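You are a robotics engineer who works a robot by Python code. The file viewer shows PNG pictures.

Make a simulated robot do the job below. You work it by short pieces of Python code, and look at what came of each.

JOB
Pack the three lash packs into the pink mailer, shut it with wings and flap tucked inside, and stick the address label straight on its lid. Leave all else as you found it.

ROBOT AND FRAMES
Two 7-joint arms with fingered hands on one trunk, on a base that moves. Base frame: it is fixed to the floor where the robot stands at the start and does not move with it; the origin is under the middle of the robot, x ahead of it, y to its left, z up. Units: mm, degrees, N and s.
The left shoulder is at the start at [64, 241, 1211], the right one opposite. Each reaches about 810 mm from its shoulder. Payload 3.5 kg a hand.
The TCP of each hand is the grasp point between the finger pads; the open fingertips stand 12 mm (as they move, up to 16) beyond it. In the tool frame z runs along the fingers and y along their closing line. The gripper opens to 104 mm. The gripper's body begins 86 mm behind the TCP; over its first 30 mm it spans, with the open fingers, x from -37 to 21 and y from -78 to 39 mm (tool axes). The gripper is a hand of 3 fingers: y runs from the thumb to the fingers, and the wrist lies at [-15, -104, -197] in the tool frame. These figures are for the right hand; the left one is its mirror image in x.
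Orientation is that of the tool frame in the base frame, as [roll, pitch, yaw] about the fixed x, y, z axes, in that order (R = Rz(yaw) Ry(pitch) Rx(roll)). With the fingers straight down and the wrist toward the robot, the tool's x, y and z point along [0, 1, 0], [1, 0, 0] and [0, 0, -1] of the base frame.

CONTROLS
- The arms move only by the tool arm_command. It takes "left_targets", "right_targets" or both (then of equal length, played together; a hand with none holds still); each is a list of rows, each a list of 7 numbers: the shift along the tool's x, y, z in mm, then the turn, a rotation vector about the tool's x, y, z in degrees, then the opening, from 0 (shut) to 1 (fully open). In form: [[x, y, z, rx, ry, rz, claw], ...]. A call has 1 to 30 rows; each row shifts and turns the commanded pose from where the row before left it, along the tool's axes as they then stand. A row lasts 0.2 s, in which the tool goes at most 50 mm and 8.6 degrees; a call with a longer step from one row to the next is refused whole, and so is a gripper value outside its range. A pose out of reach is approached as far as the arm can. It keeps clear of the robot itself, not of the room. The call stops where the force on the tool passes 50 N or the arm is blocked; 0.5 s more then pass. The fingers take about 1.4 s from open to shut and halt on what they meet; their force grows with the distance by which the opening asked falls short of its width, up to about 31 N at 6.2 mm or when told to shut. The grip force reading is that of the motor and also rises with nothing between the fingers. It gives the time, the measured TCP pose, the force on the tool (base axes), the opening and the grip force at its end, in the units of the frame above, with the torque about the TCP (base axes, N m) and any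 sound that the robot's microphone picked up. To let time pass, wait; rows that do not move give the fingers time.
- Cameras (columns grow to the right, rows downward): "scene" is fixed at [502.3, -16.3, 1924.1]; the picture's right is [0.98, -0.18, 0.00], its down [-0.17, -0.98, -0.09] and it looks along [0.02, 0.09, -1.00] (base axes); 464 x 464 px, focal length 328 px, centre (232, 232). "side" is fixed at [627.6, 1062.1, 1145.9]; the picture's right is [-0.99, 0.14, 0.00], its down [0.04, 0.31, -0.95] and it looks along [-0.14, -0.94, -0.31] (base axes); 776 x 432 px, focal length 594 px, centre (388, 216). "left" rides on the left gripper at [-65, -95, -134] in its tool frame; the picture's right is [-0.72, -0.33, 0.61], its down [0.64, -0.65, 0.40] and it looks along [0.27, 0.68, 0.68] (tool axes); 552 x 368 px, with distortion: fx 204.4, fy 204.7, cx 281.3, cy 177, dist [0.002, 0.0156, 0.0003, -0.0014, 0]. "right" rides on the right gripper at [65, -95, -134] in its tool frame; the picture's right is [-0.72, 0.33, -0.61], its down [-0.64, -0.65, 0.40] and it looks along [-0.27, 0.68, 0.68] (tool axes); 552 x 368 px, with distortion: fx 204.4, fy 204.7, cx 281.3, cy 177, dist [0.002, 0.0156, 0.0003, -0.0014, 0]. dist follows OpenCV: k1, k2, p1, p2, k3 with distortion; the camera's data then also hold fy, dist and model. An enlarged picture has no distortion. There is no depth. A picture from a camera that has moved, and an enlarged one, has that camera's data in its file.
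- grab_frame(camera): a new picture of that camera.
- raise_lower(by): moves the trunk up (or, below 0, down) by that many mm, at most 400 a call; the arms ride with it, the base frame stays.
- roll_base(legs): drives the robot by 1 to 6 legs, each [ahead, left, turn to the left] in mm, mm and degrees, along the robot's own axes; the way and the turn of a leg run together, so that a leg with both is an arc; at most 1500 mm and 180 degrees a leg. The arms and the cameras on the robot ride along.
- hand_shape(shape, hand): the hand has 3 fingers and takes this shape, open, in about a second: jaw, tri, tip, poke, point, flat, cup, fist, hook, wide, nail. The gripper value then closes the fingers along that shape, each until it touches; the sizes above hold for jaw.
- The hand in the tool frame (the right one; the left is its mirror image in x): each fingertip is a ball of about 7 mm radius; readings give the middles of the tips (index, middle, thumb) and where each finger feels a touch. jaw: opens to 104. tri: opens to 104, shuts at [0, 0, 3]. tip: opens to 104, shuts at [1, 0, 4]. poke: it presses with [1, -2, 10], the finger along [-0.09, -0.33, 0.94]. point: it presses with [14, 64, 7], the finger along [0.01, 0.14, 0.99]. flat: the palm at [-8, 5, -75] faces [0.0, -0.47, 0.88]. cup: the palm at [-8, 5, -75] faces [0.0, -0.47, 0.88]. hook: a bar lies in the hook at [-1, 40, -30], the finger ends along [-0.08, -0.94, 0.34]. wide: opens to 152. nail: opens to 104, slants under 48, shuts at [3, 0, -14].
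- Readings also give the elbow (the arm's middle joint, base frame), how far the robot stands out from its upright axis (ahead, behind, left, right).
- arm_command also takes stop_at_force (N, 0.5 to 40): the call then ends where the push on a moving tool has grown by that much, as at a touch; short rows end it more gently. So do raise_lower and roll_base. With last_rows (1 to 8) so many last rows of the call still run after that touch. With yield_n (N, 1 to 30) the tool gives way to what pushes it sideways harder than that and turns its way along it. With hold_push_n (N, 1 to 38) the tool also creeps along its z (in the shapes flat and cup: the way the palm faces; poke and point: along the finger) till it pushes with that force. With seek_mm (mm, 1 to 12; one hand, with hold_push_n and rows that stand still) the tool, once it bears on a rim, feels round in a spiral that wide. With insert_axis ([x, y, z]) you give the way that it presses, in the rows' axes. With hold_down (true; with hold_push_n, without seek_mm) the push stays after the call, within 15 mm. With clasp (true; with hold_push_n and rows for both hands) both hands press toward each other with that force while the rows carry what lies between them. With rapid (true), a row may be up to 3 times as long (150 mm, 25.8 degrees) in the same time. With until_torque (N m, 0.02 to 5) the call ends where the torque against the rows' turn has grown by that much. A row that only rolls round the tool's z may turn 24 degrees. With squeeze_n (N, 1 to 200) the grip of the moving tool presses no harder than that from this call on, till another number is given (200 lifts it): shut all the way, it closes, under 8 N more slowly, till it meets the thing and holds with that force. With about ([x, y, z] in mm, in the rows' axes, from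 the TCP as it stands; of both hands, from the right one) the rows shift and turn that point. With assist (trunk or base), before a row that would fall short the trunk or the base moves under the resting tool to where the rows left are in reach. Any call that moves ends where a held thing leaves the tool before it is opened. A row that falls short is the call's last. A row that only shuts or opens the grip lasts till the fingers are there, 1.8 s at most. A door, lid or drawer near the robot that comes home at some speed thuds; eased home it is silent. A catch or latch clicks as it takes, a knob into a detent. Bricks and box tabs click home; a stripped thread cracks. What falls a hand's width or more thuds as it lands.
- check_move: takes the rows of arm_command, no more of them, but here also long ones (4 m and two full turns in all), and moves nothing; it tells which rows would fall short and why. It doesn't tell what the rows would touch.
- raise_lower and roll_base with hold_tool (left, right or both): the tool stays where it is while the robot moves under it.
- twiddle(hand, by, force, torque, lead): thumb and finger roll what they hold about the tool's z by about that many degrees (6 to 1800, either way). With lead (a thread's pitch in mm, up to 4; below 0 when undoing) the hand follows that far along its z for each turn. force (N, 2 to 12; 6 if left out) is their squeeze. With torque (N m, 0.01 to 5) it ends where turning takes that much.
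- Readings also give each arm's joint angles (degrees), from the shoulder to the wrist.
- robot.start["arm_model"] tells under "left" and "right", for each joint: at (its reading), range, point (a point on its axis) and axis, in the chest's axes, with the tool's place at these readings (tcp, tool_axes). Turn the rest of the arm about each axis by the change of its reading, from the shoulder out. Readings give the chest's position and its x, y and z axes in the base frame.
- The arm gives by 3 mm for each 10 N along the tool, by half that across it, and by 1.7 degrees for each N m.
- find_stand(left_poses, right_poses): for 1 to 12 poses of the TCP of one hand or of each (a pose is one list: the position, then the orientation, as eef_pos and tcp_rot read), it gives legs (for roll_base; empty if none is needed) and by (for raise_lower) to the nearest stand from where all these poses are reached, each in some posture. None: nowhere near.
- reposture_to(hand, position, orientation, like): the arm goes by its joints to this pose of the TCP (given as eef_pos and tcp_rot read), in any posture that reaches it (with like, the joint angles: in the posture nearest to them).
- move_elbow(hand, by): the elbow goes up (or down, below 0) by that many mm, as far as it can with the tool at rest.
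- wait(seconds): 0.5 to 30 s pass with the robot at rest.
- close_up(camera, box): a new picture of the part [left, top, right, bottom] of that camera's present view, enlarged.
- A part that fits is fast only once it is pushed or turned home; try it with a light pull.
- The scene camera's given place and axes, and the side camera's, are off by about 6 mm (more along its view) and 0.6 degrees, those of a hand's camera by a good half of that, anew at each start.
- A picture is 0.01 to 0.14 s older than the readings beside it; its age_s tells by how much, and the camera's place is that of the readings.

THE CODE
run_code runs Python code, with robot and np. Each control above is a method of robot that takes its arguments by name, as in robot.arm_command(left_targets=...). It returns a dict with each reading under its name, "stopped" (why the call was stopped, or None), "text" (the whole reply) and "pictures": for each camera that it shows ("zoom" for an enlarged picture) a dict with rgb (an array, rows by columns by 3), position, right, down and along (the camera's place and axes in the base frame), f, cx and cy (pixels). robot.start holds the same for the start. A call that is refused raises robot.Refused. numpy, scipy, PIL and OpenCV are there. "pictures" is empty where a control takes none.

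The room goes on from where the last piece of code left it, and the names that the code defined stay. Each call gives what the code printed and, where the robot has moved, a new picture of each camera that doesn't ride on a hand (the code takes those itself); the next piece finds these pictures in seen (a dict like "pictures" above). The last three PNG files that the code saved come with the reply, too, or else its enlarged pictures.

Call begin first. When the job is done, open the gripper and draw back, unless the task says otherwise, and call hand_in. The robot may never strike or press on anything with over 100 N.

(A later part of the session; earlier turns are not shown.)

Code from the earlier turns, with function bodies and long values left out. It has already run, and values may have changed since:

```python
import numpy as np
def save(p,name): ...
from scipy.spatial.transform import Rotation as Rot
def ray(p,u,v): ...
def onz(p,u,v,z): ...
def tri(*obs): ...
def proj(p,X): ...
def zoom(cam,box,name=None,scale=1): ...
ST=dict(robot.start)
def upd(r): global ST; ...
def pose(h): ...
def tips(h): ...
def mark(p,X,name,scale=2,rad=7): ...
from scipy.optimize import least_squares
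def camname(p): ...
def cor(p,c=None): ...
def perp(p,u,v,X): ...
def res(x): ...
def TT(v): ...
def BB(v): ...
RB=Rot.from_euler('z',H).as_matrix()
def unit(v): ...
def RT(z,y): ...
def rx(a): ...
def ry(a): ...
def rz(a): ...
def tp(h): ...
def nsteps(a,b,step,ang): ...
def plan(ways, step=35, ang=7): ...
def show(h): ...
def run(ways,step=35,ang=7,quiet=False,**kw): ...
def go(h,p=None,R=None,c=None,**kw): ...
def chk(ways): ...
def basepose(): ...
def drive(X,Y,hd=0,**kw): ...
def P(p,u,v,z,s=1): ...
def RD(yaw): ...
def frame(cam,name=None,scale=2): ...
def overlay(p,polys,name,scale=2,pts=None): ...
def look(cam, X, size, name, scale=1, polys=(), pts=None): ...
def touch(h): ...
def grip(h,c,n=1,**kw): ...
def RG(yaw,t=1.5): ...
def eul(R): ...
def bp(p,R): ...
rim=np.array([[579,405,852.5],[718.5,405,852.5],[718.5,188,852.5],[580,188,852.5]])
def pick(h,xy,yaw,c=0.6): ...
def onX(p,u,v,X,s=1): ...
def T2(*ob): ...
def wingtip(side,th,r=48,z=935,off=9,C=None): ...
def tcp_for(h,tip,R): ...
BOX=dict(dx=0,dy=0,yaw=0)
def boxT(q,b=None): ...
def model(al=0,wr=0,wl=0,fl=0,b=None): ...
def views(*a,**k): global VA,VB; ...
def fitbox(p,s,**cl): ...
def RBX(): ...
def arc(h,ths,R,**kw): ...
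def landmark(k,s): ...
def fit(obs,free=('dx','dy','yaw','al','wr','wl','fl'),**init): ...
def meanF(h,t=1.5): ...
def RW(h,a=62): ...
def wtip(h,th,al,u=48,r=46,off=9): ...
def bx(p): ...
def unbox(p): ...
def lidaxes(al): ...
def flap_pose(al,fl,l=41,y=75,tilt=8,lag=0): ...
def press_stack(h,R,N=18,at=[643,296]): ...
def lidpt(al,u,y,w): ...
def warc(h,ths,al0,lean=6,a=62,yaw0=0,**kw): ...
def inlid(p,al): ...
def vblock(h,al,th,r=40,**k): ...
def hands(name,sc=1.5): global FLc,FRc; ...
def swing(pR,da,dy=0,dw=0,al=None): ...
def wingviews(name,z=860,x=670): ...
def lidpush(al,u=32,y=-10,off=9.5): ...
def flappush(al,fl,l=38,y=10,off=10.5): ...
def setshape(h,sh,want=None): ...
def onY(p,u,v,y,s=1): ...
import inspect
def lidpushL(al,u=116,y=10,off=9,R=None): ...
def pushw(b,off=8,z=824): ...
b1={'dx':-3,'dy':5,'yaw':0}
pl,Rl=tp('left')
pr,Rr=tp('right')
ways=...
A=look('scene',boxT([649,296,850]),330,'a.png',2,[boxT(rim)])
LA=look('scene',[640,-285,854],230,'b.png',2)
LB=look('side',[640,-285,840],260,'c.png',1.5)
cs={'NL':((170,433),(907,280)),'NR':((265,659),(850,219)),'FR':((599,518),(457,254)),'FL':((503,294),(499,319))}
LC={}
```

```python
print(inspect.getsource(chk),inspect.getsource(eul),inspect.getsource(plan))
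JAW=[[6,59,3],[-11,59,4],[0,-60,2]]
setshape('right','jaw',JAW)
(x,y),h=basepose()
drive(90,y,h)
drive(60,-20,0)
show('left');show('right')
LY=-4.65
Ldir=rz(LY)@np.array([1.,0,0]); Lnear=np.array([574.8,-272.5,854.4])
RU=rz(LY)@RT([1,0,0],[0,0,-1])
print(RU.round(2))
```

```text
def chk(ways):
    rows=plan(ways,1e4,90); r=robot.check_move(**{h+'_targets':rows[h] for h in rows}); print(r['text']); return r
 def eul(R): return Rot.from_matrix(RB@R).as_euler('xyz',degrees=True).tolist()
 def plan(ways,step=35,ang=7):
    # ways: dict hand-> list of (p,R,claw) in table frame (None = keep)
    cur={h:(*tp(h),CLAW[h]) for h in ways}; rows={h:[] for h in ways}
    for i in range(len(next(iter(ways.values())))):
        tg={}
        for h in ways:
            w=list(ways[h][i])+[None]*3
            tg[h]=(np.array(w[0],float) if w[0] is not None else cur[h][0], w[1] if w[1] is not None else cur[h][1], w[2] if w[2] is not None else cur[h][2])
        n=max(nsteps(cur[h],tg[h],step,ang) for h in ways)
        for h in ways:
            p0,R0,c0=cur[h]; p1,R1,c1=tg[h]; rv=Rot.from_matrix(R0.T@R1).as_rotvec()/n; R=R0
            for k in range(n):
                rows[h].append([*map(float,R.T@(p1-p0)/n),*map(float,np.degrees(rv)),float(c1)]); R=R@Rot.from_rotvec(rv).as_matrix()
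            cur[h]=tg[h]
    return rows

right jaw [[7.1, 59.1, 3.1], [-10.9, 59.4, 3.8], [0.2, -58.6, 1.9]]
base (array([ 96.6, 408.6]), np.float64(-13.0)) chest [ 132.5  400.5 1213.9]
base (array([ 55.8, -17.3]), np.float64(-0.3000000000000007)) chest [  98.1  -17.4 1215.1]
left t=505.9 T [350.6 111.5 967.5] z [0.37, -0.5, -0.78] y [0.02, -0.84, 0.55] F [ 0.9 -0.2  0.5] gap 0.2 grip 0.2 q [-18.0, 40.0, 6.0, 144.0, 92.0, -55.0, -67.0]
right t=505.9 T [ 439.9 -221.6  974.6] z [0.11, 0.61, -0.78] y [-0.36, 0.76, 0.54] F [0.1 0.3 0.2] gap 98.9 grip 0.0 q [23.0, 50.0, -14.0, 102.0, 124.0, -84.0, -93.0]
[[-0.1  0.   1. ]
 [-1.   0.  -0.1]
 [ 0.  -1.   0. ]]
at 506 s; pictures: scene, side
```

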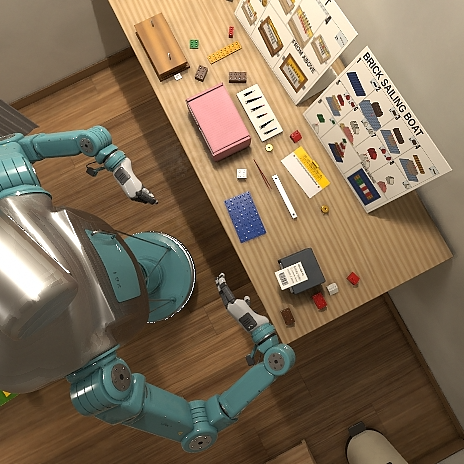

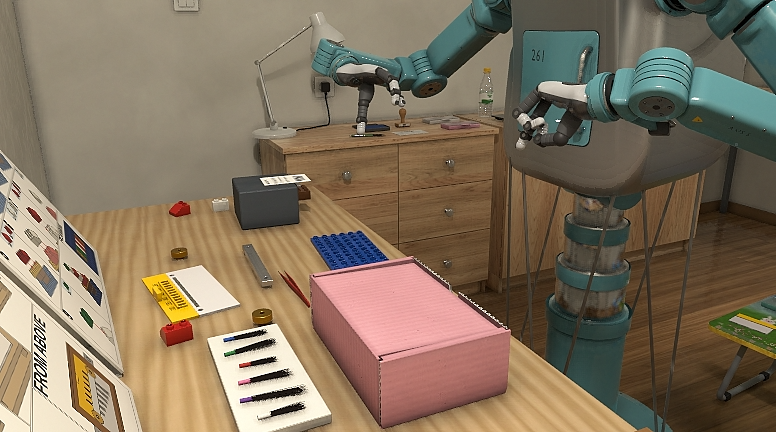

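```python
def fk(h,q):
    m=robot.start['arm_model'][h]; p=np.array(m['tcp'],float); R=np.array(m['tool_axes']).T; el=np.array(m['point'][3],float)
    for i in range(6,-1,-1):
        Q=Rot.from_rotvec(np.radians(q[i]-m['at'][i])*unit(m['axis'][i])).as_matrix(); c=np.array(m['point'][i])
        p=c+Q@(p-c); R=Q@R
        if i<3: el=c+Q@(el-c)
    C=np.array(ST['chest axes']).T; o=np.array(ST['chest position'])
    return TT(o+C@p), RB.T@C@R, TT(o+C@el)
print(fk('right',ST['right_joint angles']),tp('right'),TT(ST['right_elbow']))
def ik(h,p,R,n=25,seed=0):
    m=robot.start['arm_model'][h]; lo,hi=np.array(m['range']).T; mid=(lo+hi)/2; rg=np.random.default_rng(seed); out=[]
    def f(q):
        a,B,e=fk(h,q); return np.r_[a-p,200*Rot.from_matrix(B.T@R).as_rotvec(),0.5*((q-mid)/(hi-lo)*2)**3]
    for i in range(n):
        r=least_squares(f,lo+(hi-lo)*rg.uniform(.1,.9,7),bounds=(lo,hi),max_nfev=60)
        if np.linalg.norm(r.fun[:6])<1 and not any(np.abs(r.x-o).max()<25 for o in out): out.append(r.x)
    return out
for name,R in (('thumbup',RU),('thumbdown',rz(LY)@RT([1,0,0],[0,0,1]))):
    for q in ik('right',Lnear+8*Ldir,R,10): print(name,q.round(0).tolist(),fk('right',q)[2].round(0))
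```

```text
(array([ 440.2, -221.3,  974.9]), array([[-0.9, -0.4,  0.1],
       [-0.2,  0.8,  0.6],
       [-0.3,  0.5, -0.8]]), array([ 200.5, -484. , 1028.7])) (array([ 439.9, -221.6,  974.6]), array([[-0.9, -0.4,  0.1],
       [-0.2,  0.8,  0.6],
       [-0.3,  0.5, -0.8]])) [ 200.3 -482.1 1029.8]
thumbup [76.0, 47.0, -119.0, 112.0, -4.0, -67.0, -66.0] [ 322. -461. 1120.]
thumbup [5.0, 22.0, -21.0, 112.0, -10.0, -57.0, -142.0] [ 136. -362.  929.]
thumbup [41.0, 50.0, -74.0, 112.0, -8.0, -64.0, -93.0] [ 246. -470. 1038.]
thumbdown [32.0, 29.0, -80.0, 58.0, 82.0, 93.0, -31.0] [ 240. -380.  964.]
thumbdown [51.0, -23.0, 121.0, 58.0, 72.0, -108.0, -152.0] [ 307. -163.  996.]
thumbdown [10.0, 9.0, -13.0, 58.0, 21.0, 68.0, -11.0] [ 160. -296.  915.]
thumbdown [16.0, -18.0, 41.0, 58.0, 138.0, -74.0, -161.0] [ 187. -184.  927.]
at 506 s; pictures: none, as the robot has not moved
```

```python
drive(0,-20,0)
pt=np.array([440,-262,950.])
for q in ik('right',pt,RU,8): print(q.round(0).tolist(),fk('right',q)[2].round(0))
r=upd(robot.reposture_to(hand='right',position=BB(pt).tolist(),orientation=eul(RU),like=[15,45,-45,125,-5,-55,-115])); print(r['text'][:300])
show('right'); print(TT(ST['right_elbow']))
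grip('right',0.3,1)
hands('h.png')
```

```text
base (array([ -4.5, -18.8]), np.float64(-0.10000000000000142)) chest [  41.9  -19.2 1213.2]
[-1.0, 30.0, -24.0, 142.0, -11.0, -80.0, -138.0] [  51. -399.  942.]
[29.0, 55.0, -60.0, 142.0, -6.0, -86.0, -103.0] [ 147. -493. 1037.]
time: 510.4
left_eef_pos: [250.7, 187.0, 967.8]
left_tcp_rot: [144.9, -17.6, 29.7]
left_wrist_force: [0.0, -0.4, -0.5]
left_wrist_torque: [0.01, -0.03, -0.02]
left_finger_gap: 0.2
left_grip_force: 0.0
left_shape: poke
left_fingertips: [[-1.4, 0.1, 3.4], [9.2, -4.4, -46.7], [-6.5, -3.3, -40.9]]
left_
right t=510.4 T [ 439.7 -261.1  949.3] z [1.0, -0.08, -0.01] y [-0.01, -0.0, -1.0] F [-0.2 -0.1  0.2] gap 98.9 grip 0.1 q [15.0, 48.0, -44.0, 142.0, -8.0, -84.0, -116.0]
[ 111.7 -473.1  996.2]
right t=512.3 T [ 440.  -261.2  949.1] z [1.0, -0.08, -0.01] y [-0.01, -0.0, -1.0] F [ 0.9 -0.3 -0.1] gap 29.4 grip 0.1 q [15.0, 48.0, -43.0, 142.0, -8.0, -84.0, -116.0]
[[6.0, 21.8, 3.7], [-10.5, 22.2, 3.8], [0.7, -21.9, 2.7]] []
at 512 s; pictures: scene, side, h.png
```

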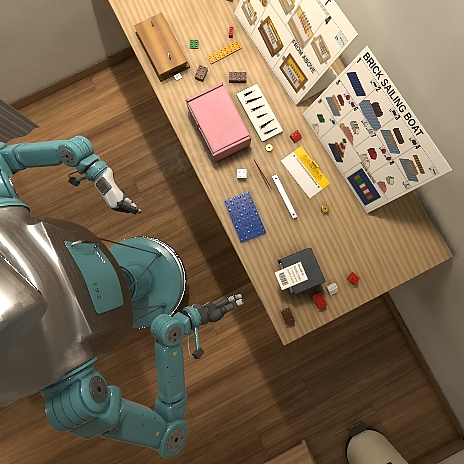

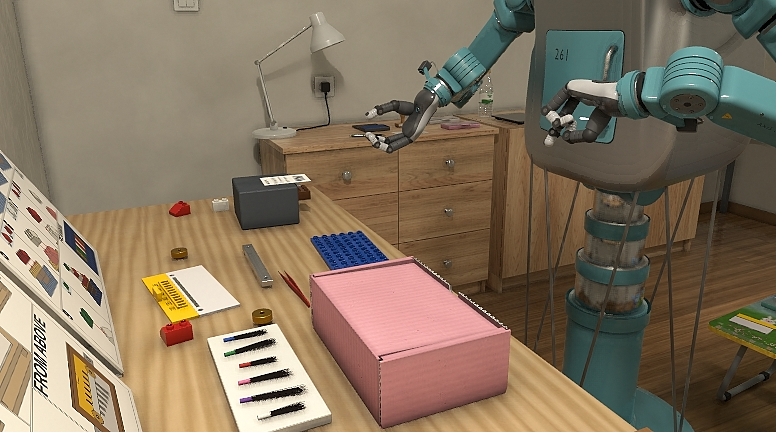

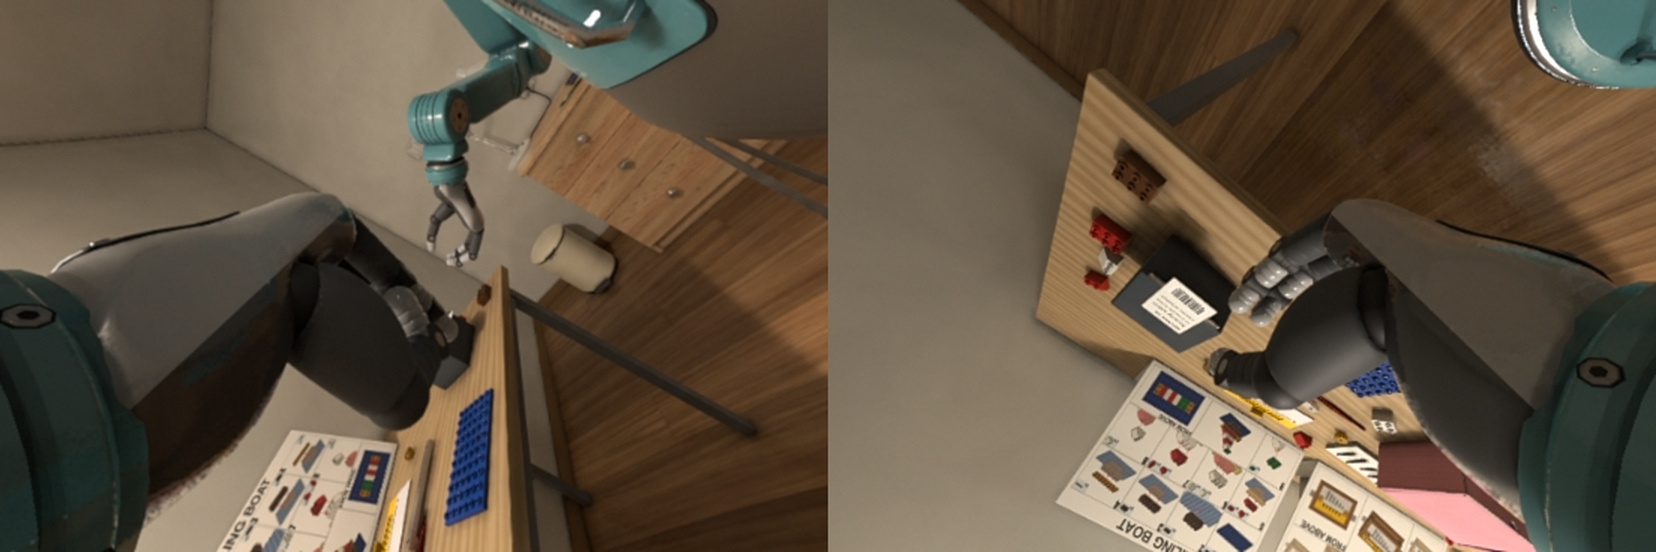

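```python
go('right',Lnear-38*Ldir+[0,0,20],RU,0.3,step=25,quiet=True)
go('right',Lnear-35*Ldir,RU,0.3,step=8,stop_at_force=4)
grip('right',0.0,1,squeeze_n=10)
tpts=TT(tips('right')); print(tpts)
LB2=look('side',[560,-272,854],260,'b.png',1.5,pts=tpts)
LA2=look('scene',[560,-272,854],230,'a.png',2,pts=tpts)
hands('h.png')
```

```text
["right joints allow a turn about the tool's z of: [350.0, -120.0]"]
["right joints allow a turn about the tool's z of: [350.0, -130.0]"]
right t=515.2 T [ 540.9 -270.   854.1] z [1.0, -0.08, 0.01] y [0.0, -0.01, -1.0] F [0.2 0.  0.6] gap 29.1 grip 0.1 q [22.0, 39.0, -46.0, 110.0, -9.0, -62.0, -115.0]
right t=516.7 T [ 540.9 -270.   854.3] z [1.0, -0.09, 0.01] y [0.0, -0.01, -1.0] F [-1.2  0.1  0.2] gap 0.0 grip 10.2 q [22.0, 39.0, -46.0, 110.0, -9.0, -62.0, -115.0]
[[5.8, 3.6, 4.9], [-10.8, 3.9, 4.2], [-1.4, -5.3, 3.4]] []
[[ 545.3 -276.3  850.8]
 [ 546.  -259.7  850.3]
 [ 544.4 -268.9  859.6]]
at 517 s; pictures: scene, side, b.png, a.png, h.png
```

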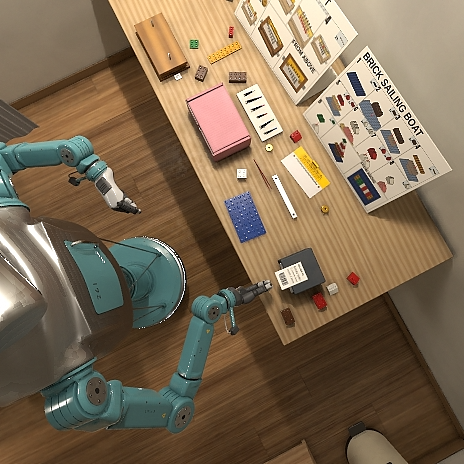

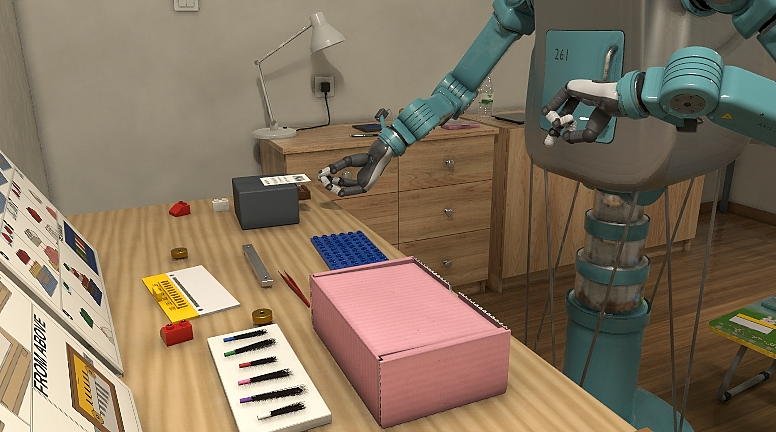

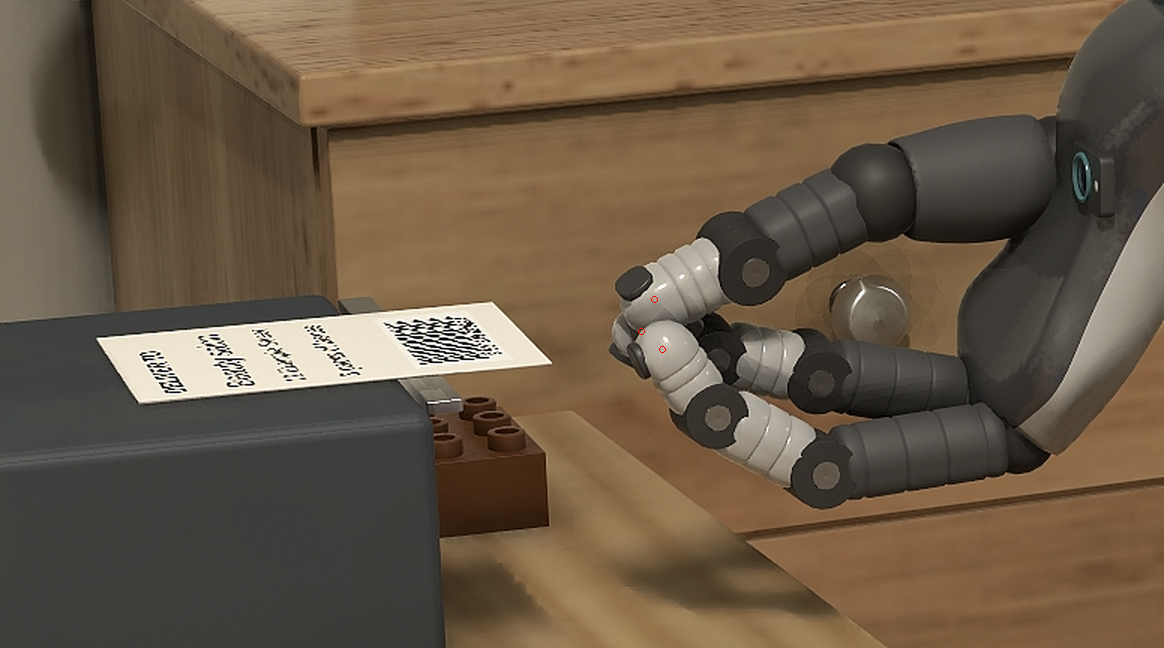

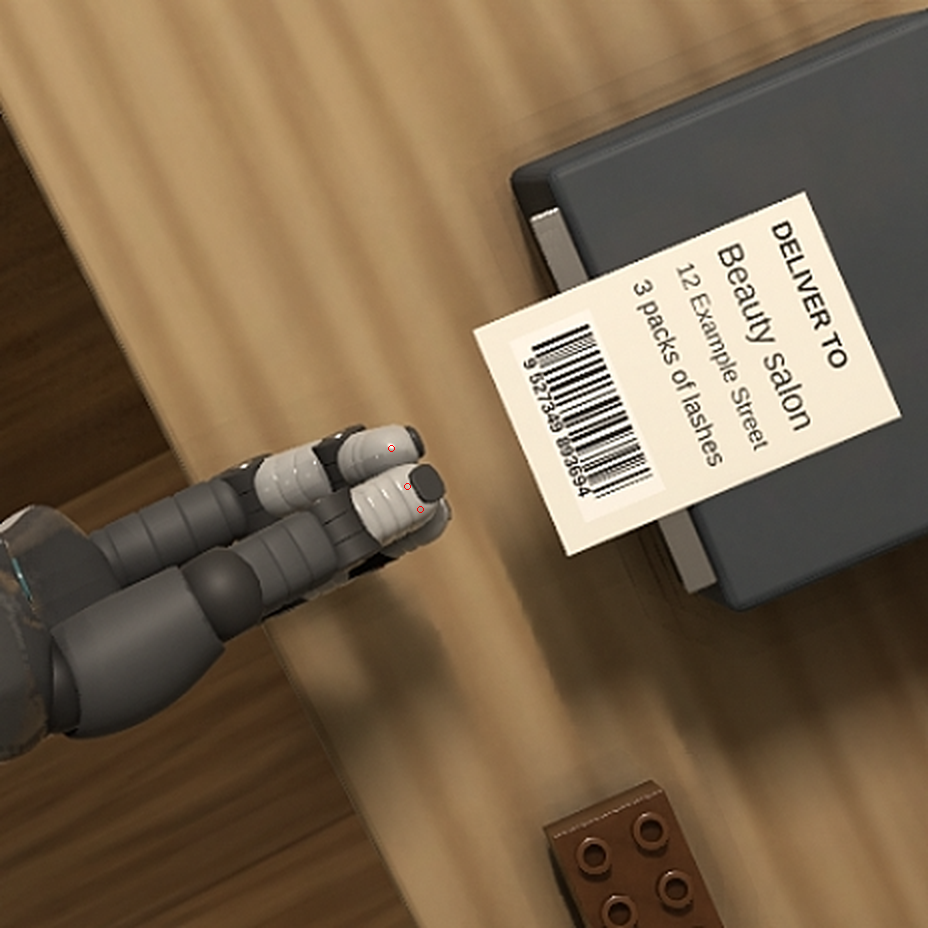

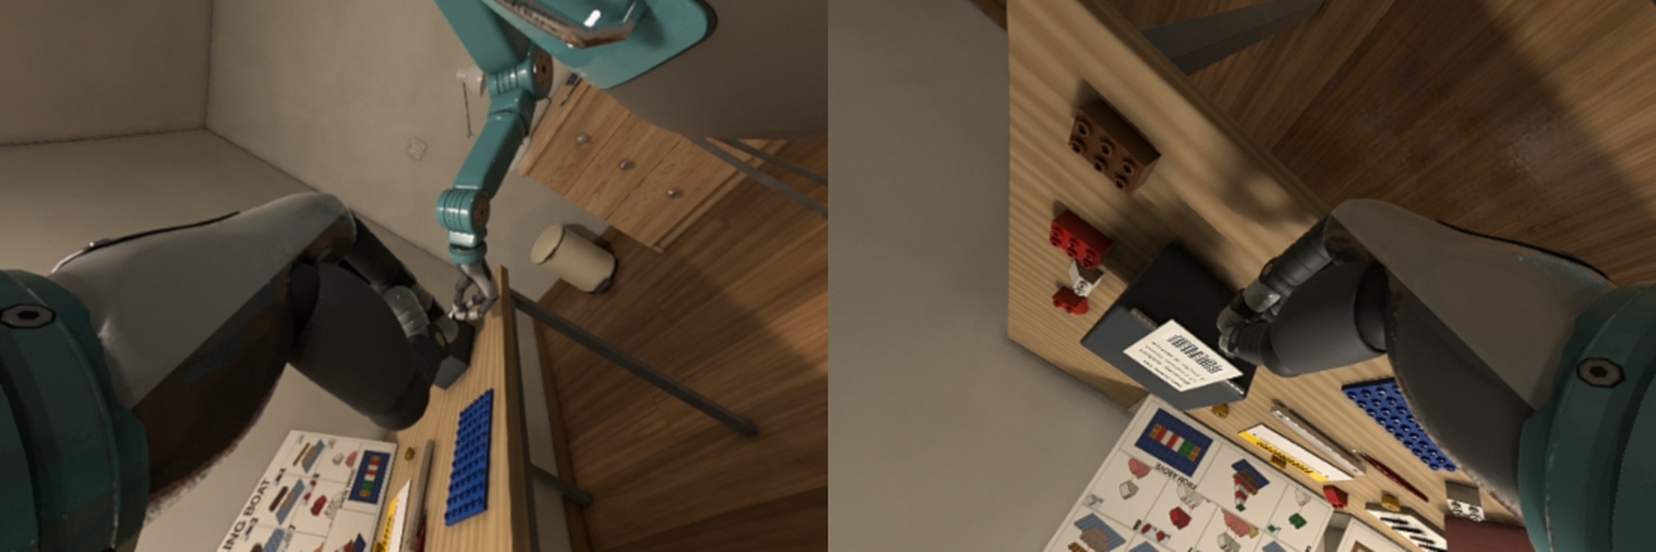

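```python
grip('right',0.2,1)
go('right',Lnear+6*Ldir+[0,-1,0],RU,0.2,step=4,stop_at_force=3)
tpts=TT(tips('right')); print(tpts,touch('right'))
LB2=look('side',[600,-272,854],260,'b.png',1.5,pts=tpts)
LA2=look('scene',[600,-272,854],230,'a.png',1.5,pts=tpts)
```

```text
right t=517.8 T [ 540.9 -270.   854.3] z [1.0, -0.08, 0.01] y [0.01, -0.01, -1.0] F [ 0.  -0.5 -0.5] gap 20.5 grip 0.0 q [22.0, 39.0, -46.0, 110.0, -9.0, -62.0, -115.0]
[[6.0, 18.5, 4.9], [-10.5, 16.3, 3.5], [0.2, -17.2, 3.3]] []
["right joints allow a turn about the tool's z of: [350.0, -150.0]"]
right t=520.5 T [ 581.6 -274.6  854.1] z [1.0, -0.08, -0.0] y [-0.0, -0.0, -1.0] F [ 0.2 -0.9  0. ] gap 20.9 grip 0.2 q [28.0, 36.0, -47.0, 102.0, -5.0, -58.0, -118.0]
[[ 585.9 -281.   835.6]
 [ 585.9 -264.4  837.8]
 [ 584.9 -275.   871.3]] []
at 520 s; pictures: scene, side, b.png, a.png
```

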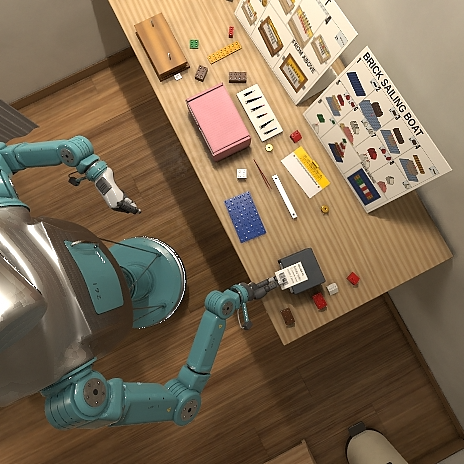

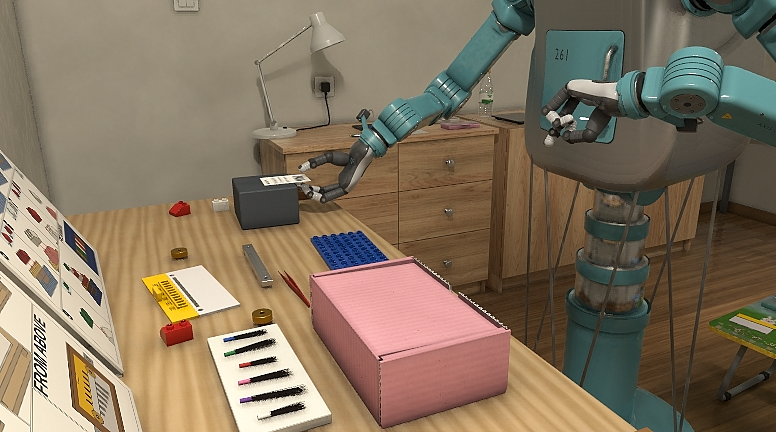

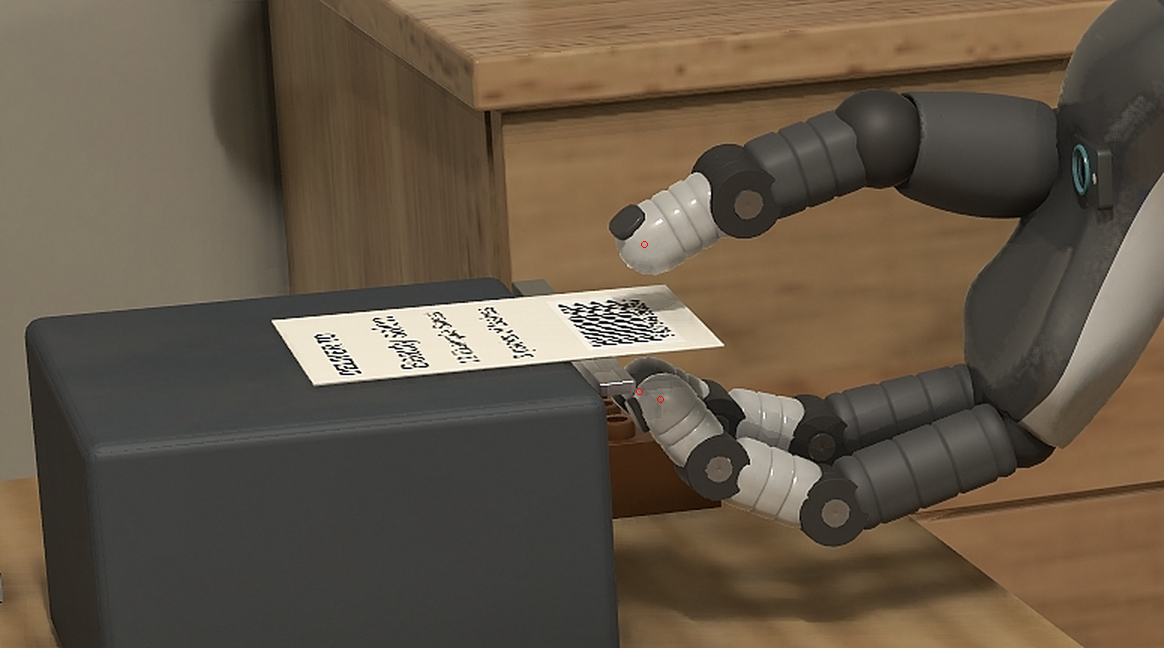

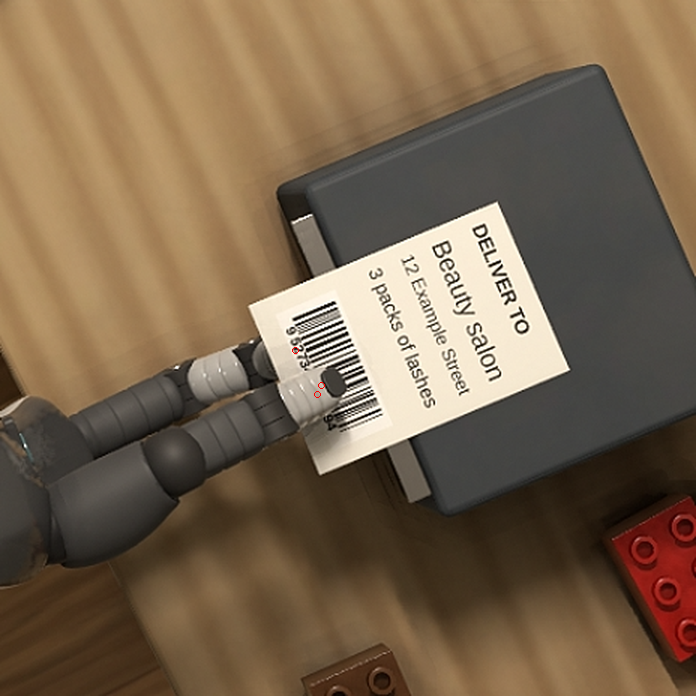

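```python
grip('right',0.08,2,squeeze_n=7)
grip('right',0.0,2,squeeze_n=7)
print(meanF('right',0.6))
tpts=TT(tips('right')); print(tpts,touch('right'))
LB2=look('side',[600,-272,854],260,'b.png',1.5,pts=tpts)
LA2=look('scene',[600,-272,854],230,'a.png',1.5,pts=tpts)
```

```text
right t=521.5 T [ 581.5 -274.5  854.2] z [1.0, -0.08, -0.0] y [-0.0, -0.0, -1.0] F [-0.3  0.9  0.1] gap 6.8 grip 0.0 q [28.0, 36.0, -47.0, 102.0, -5.0, -58.0, -118.0]
[[5.2, 11.0, 3.7], [-10.3, 11.1, 4.3], [0.4, -11.5, 4.2]] []
right t=522.5 T [ 582.1 -274.6  854.3] z [1.0, -0.08, -0.0] y [-0.0, -0.0, -1.0] F [ 0.7 -0.  -1. ] gap 0.1 grip 6.9 q [28.0, 36.0, -47.0, 102.0, -5.0, -58.0, -118.0]
[[7.0, 4.7, 3.8], [-10.7, 6.2, 4.5], [-0.5, -6.0, 2.8]] ['right_touch: [[6.6, 0.1, 3.3], [-11.1, -0.3, 4.2], [0.4, 0.5, 2.9]]']
[ 0.6 -0.5  0. ]
[[ 585.3 -281.8  849.6]
 [ 587.5 -264.3  848.1]
 [ 584.9 -274.2  860.3]] ['right_touch: [[6.3, 0.0, 4.2], [-11.1, -0.3, 4.3], [-0.1, 0.3, 3.2]]']
at 523 s; pictures: scene, side, b.png, a.png
```

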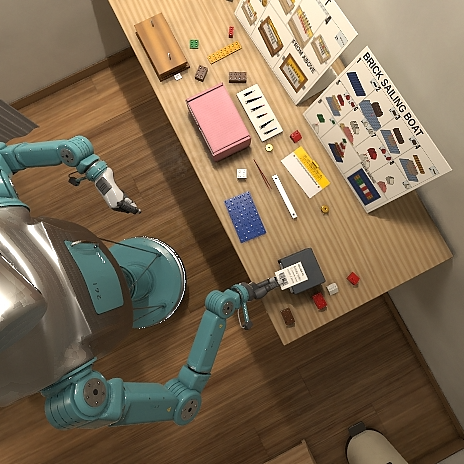

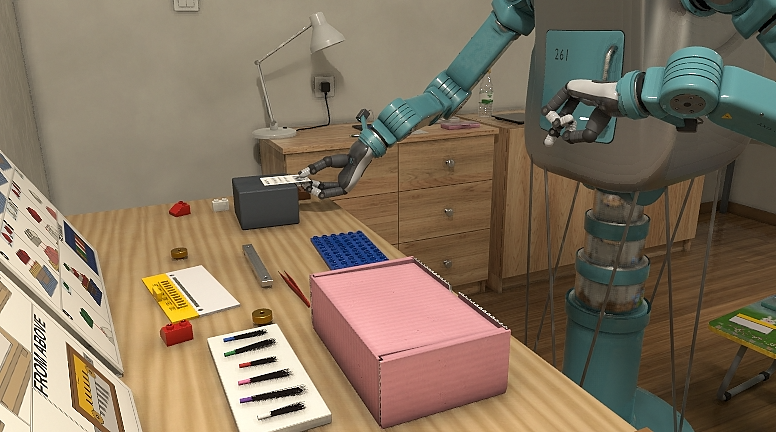

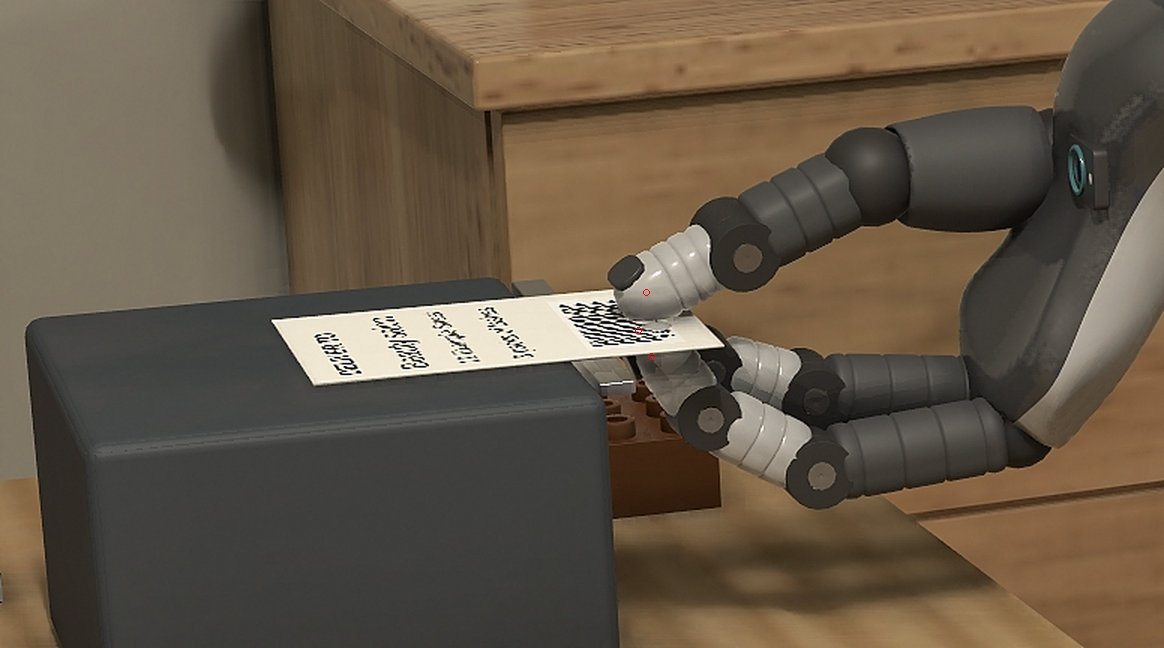

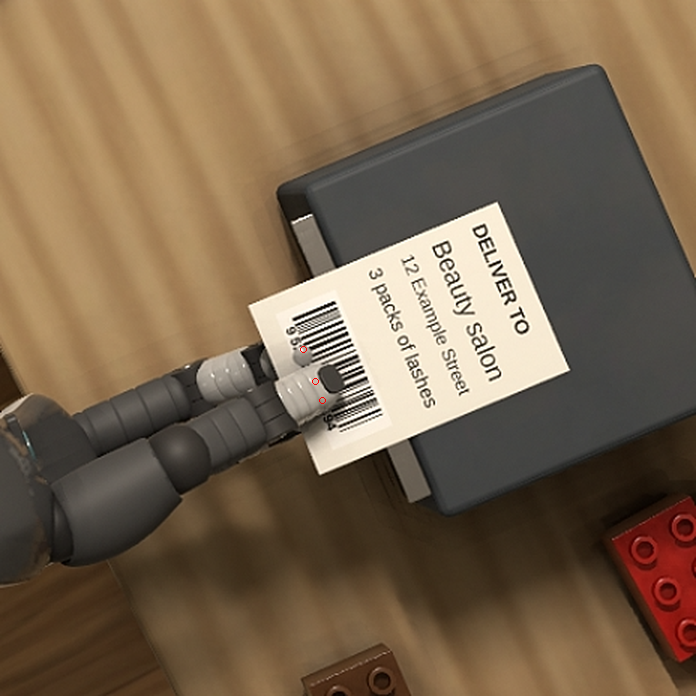

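```python
pg,Rg=tp('right')
for d in (3,6,10):
    r=go('right',pg-d*Ldir+[0,0,0.4*d],RU,0,step=1,quiet=True,stop_at_force=5)
    print(d,tp('right')[0],meanF('right',0.5),touch('right'),ST['right_fingertips'],r['stopped'])
    if r['stopped']: break
tpts=TT(tips('right'))
LB2=look('side',[600,-272,854],260,'b.png',1.5,pts=tpts)
LA2=look('scene',[600,-272,854],230,'a.png',1.5,pts=tpts)
```

```text
["right joints allow a turn about the tool's z of: [350.0, -150.0]"]
3 [ 576.9 -273.9  856.5] [-1.   0.2 -1. ] ['right_touch: [[6.5, 0.3, 2.7], [-10.8, 0.4, 3.2], [-0.8, -0.2, 3.3]]'] [[7.0, 4.7, 3.8], [-10.7, 6.2, 4.5], [-0.5, -6.0, 2.8]] None
["right joints allow a turn about the tool's z of: [350.0, -150.0]"]
6 [ 575.8 -273.9  855.8] [-0.7 -0.2  0.5] ['right_touch: [[6.0, -0.7, 3.6], [-10.7, -1.0, 3.2], [0.3, -0.9, 2.8]]'] [[7.0, 4.7, 3.8], [-10.7, 6.2, 4.5], [-0.5, -6.0, 2.8]] None
["right joints allow a turn about the tool's z of: [350.0, -150.0]"]
10 [ 573.2 -274.6  859.4] [-0.6 -1.5 -0.1] ['right_touch: [[5.4, 0.0, 3.2], [-10.9, 0.2, 3.2], [-0.1, 0.4, 2.6]]'] [[7.0, 4.7, 3.8], [-10.7, 6.2, 4.5], [-0.5, -6.0, 2.8]] None
at 528 s; pictures: scene, side, b.png, a.png
```

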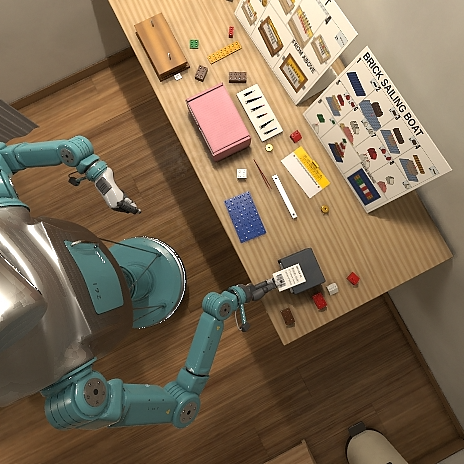

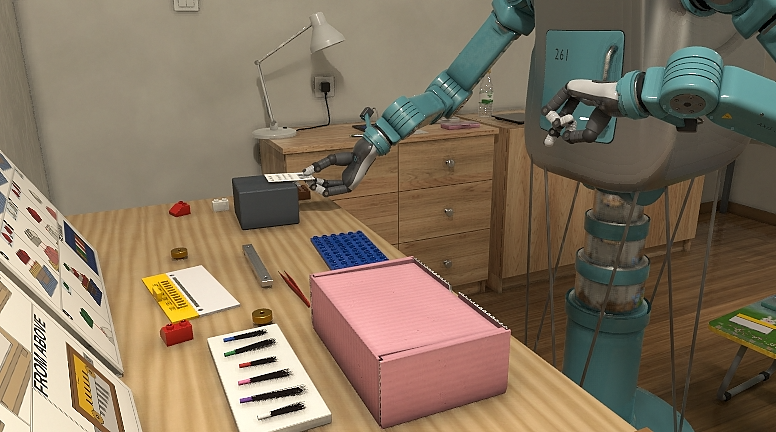

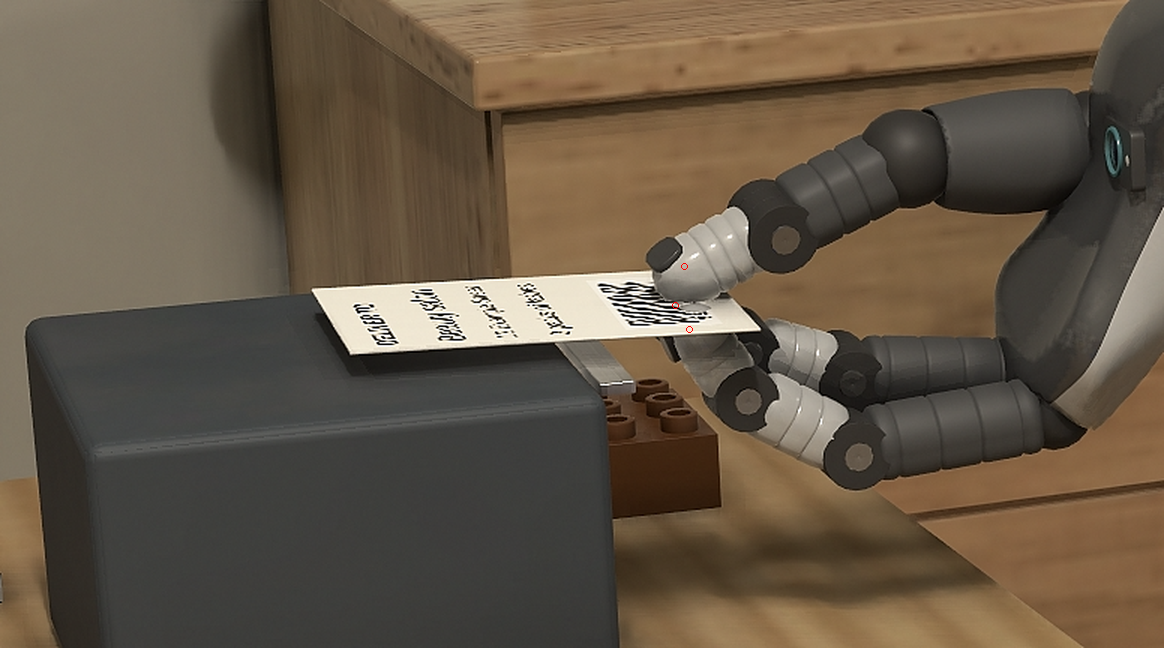

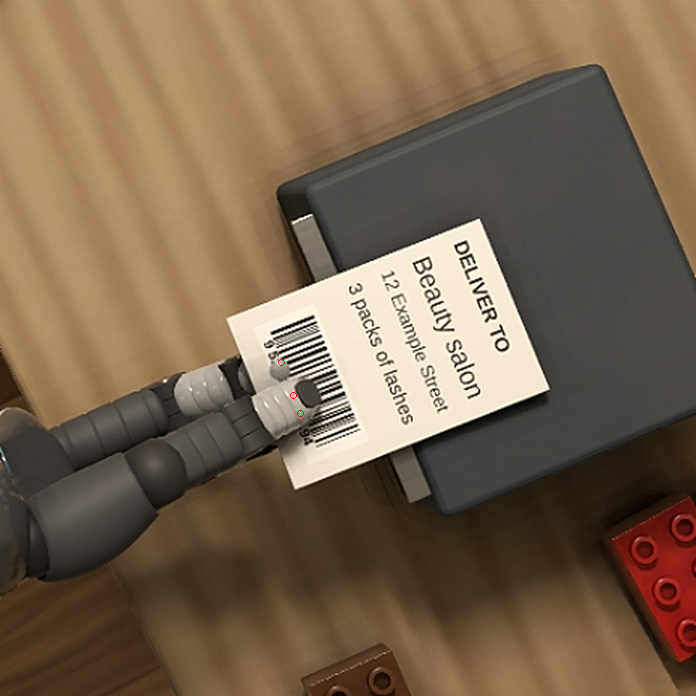

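```python
p,R=tp('right')
run({'right':[(p+[-5,0,25],RU,0),([565,-272,945],rz(-LY)@RU,0)]},step=10,ang=2)
print(touch('right'))
(x,y),h=basepose()
drive(x,470,h)
show('right'); print(touch('right'),ST['right_fingertips'])
hands('h.png')
```

```text
["right joints allow a turn about the tool's z of: [340.0, -120.0]"]
right t=530.2 T [ 564.6 -272.   945.3] z [1.0, 0.0, -0.0] y [-0.0, -0.0, -1.0] F [-0.8 -0.6 -0.7] gap 0.1 grip 7.0 q [32.0, 44.0, -43.0, 119.0, 8.0, -68.0, -125.0]
['right_touch: [[5.3, -0.1, 2.8], [-11.7, -0.5, 2.8], [0.8, -0.1, 3.2]]']
base (array([ -1.9, 473.5]), np.float64(0.1999999999999993)) chest [  40.2  473.4 1213.6]
right t=532.9 T [563.4 222.5 944.4] z [1.0, 0.0, 0.0] y [0.0, -0.01, -1.0] F [-0.  -0.4  0. ] gap 0.1 grip 7.4 q [32.0, 45.0, -43.0, 119.0, 8.0, -68.0, -125.0]
['right_touch: [[6.0, 0.2, 3.1], [-10.4, 0.7, 2.7], [1.3, -0.4, 2.6]]'] [[7.0, 4.7, 3.8], [-10.7, 6.2, 4.5], [1.2, -5.4, 3.2]]
at 533 s; pictures: scene, side, h.png
```

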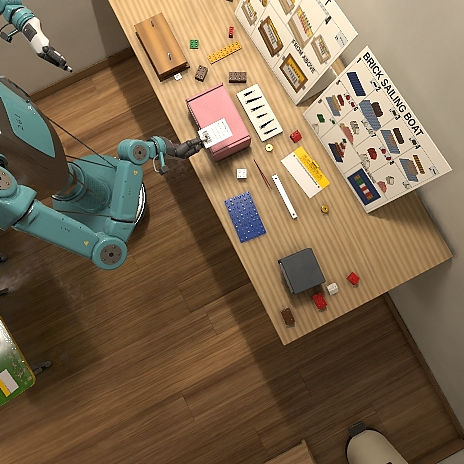

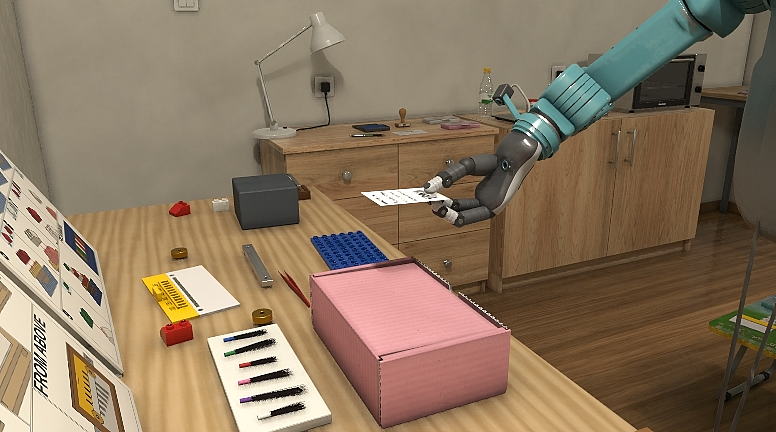

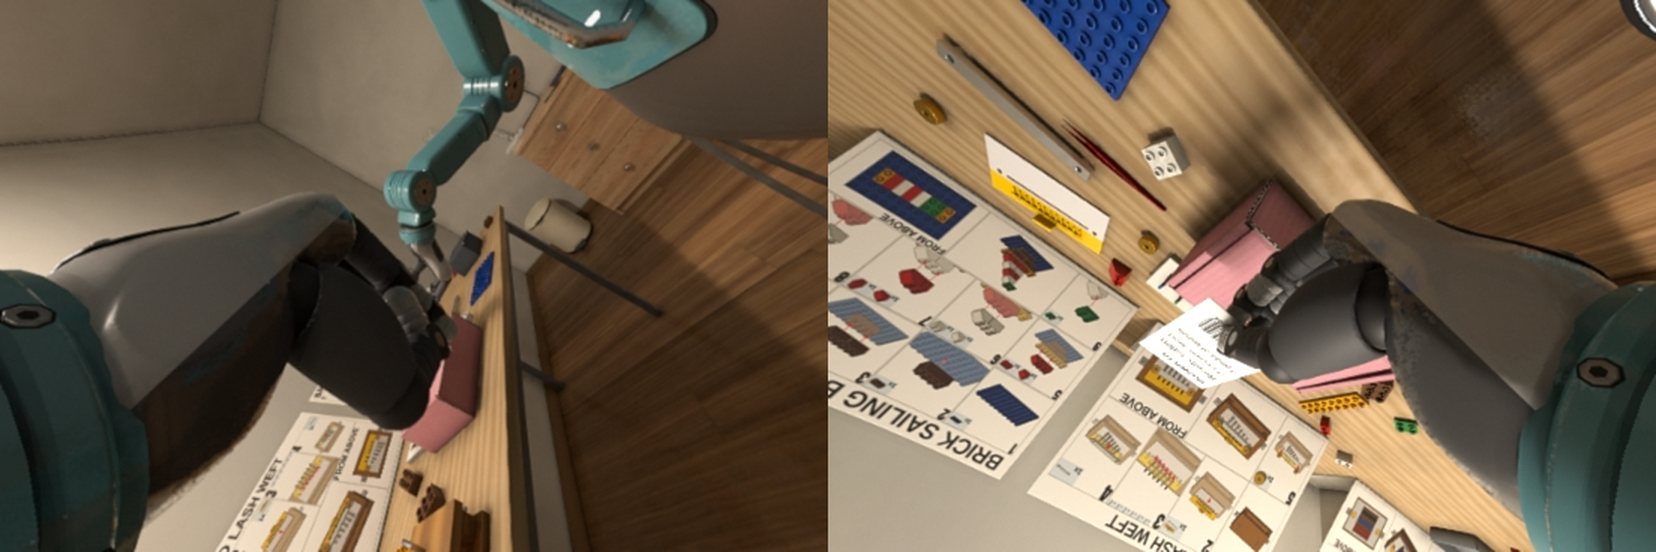

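```python
def RLab(a,yaw=None): return rz(BOX['yaw'] if yaw is None else yaw)@ry(a)@RT([1,0,0],[0,0,-1])
print(RLab(25).round(2))
go('right',[610,299,935],RLab(25),0,step=12,ang=3)
(x,y),h=basepose()
r=drive(150,490,-15,hold_tool='right'); print(r['stopped'])
show('right');show('left'); print(touch('right'),TT(ST['right_elbow']))
LA2=look('scene',[650,300,880],300,'a.png',2)
LB2=look('side',[650,300,880],300,'b.png',1.5)
```

```text
[[-0.  -0.4  0.9]
 [-1.   0.  -0. ]
 [ 0.  -0.9 -0.4]]
["right joints allow a turn about the tool's z of: [150.0, -130.0]"]
right t=535.2 T [610.4 299.8 935.3] z [0.91, -0.01, -0.42] y [-0.42, 0.0, -0.91] F [-0.2 -0.   0.2] gap 0.1 grip 7.2 q [54.0, 24.0, -47.0, 95.0, 30.0, -92.0, -135.0]
base (array([148.7, 486.8]), np.float64(-15.2)) chest [ 189.8  474.6 1214. ]
None
right t=541.2 T [608.7 297.3 936.4] z [0.91, -0.01, -0.42] y [-0.42, 0.01, -0.91] F [-0.3  0.9 -0.4] gap 0.1 grip 7.1 q [48.0, 20.0, -56.0, 118.0, 26.0, -101.0, -129.0]
left t=541.2 T [467.  532.6 968. ] z [0.23, -0.58, -0.78] y [-0.2, -0.81, 0.55] F [ 0.5 -0.2 -0.2] gap 0.2 grip 0.1 q [-18.0, 40.0, 6.0, 144.0, 92.0, -55.0, -67.0]
['right_touch: [[5.9, 1.1, 4.6], [-10.0, -0.1, 2.9], [0.5, 0.3, 3.9]]'] [ 318.2  109.2 1001.3]
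at 541 s; pictures: scene, side, a.png, b.png
```

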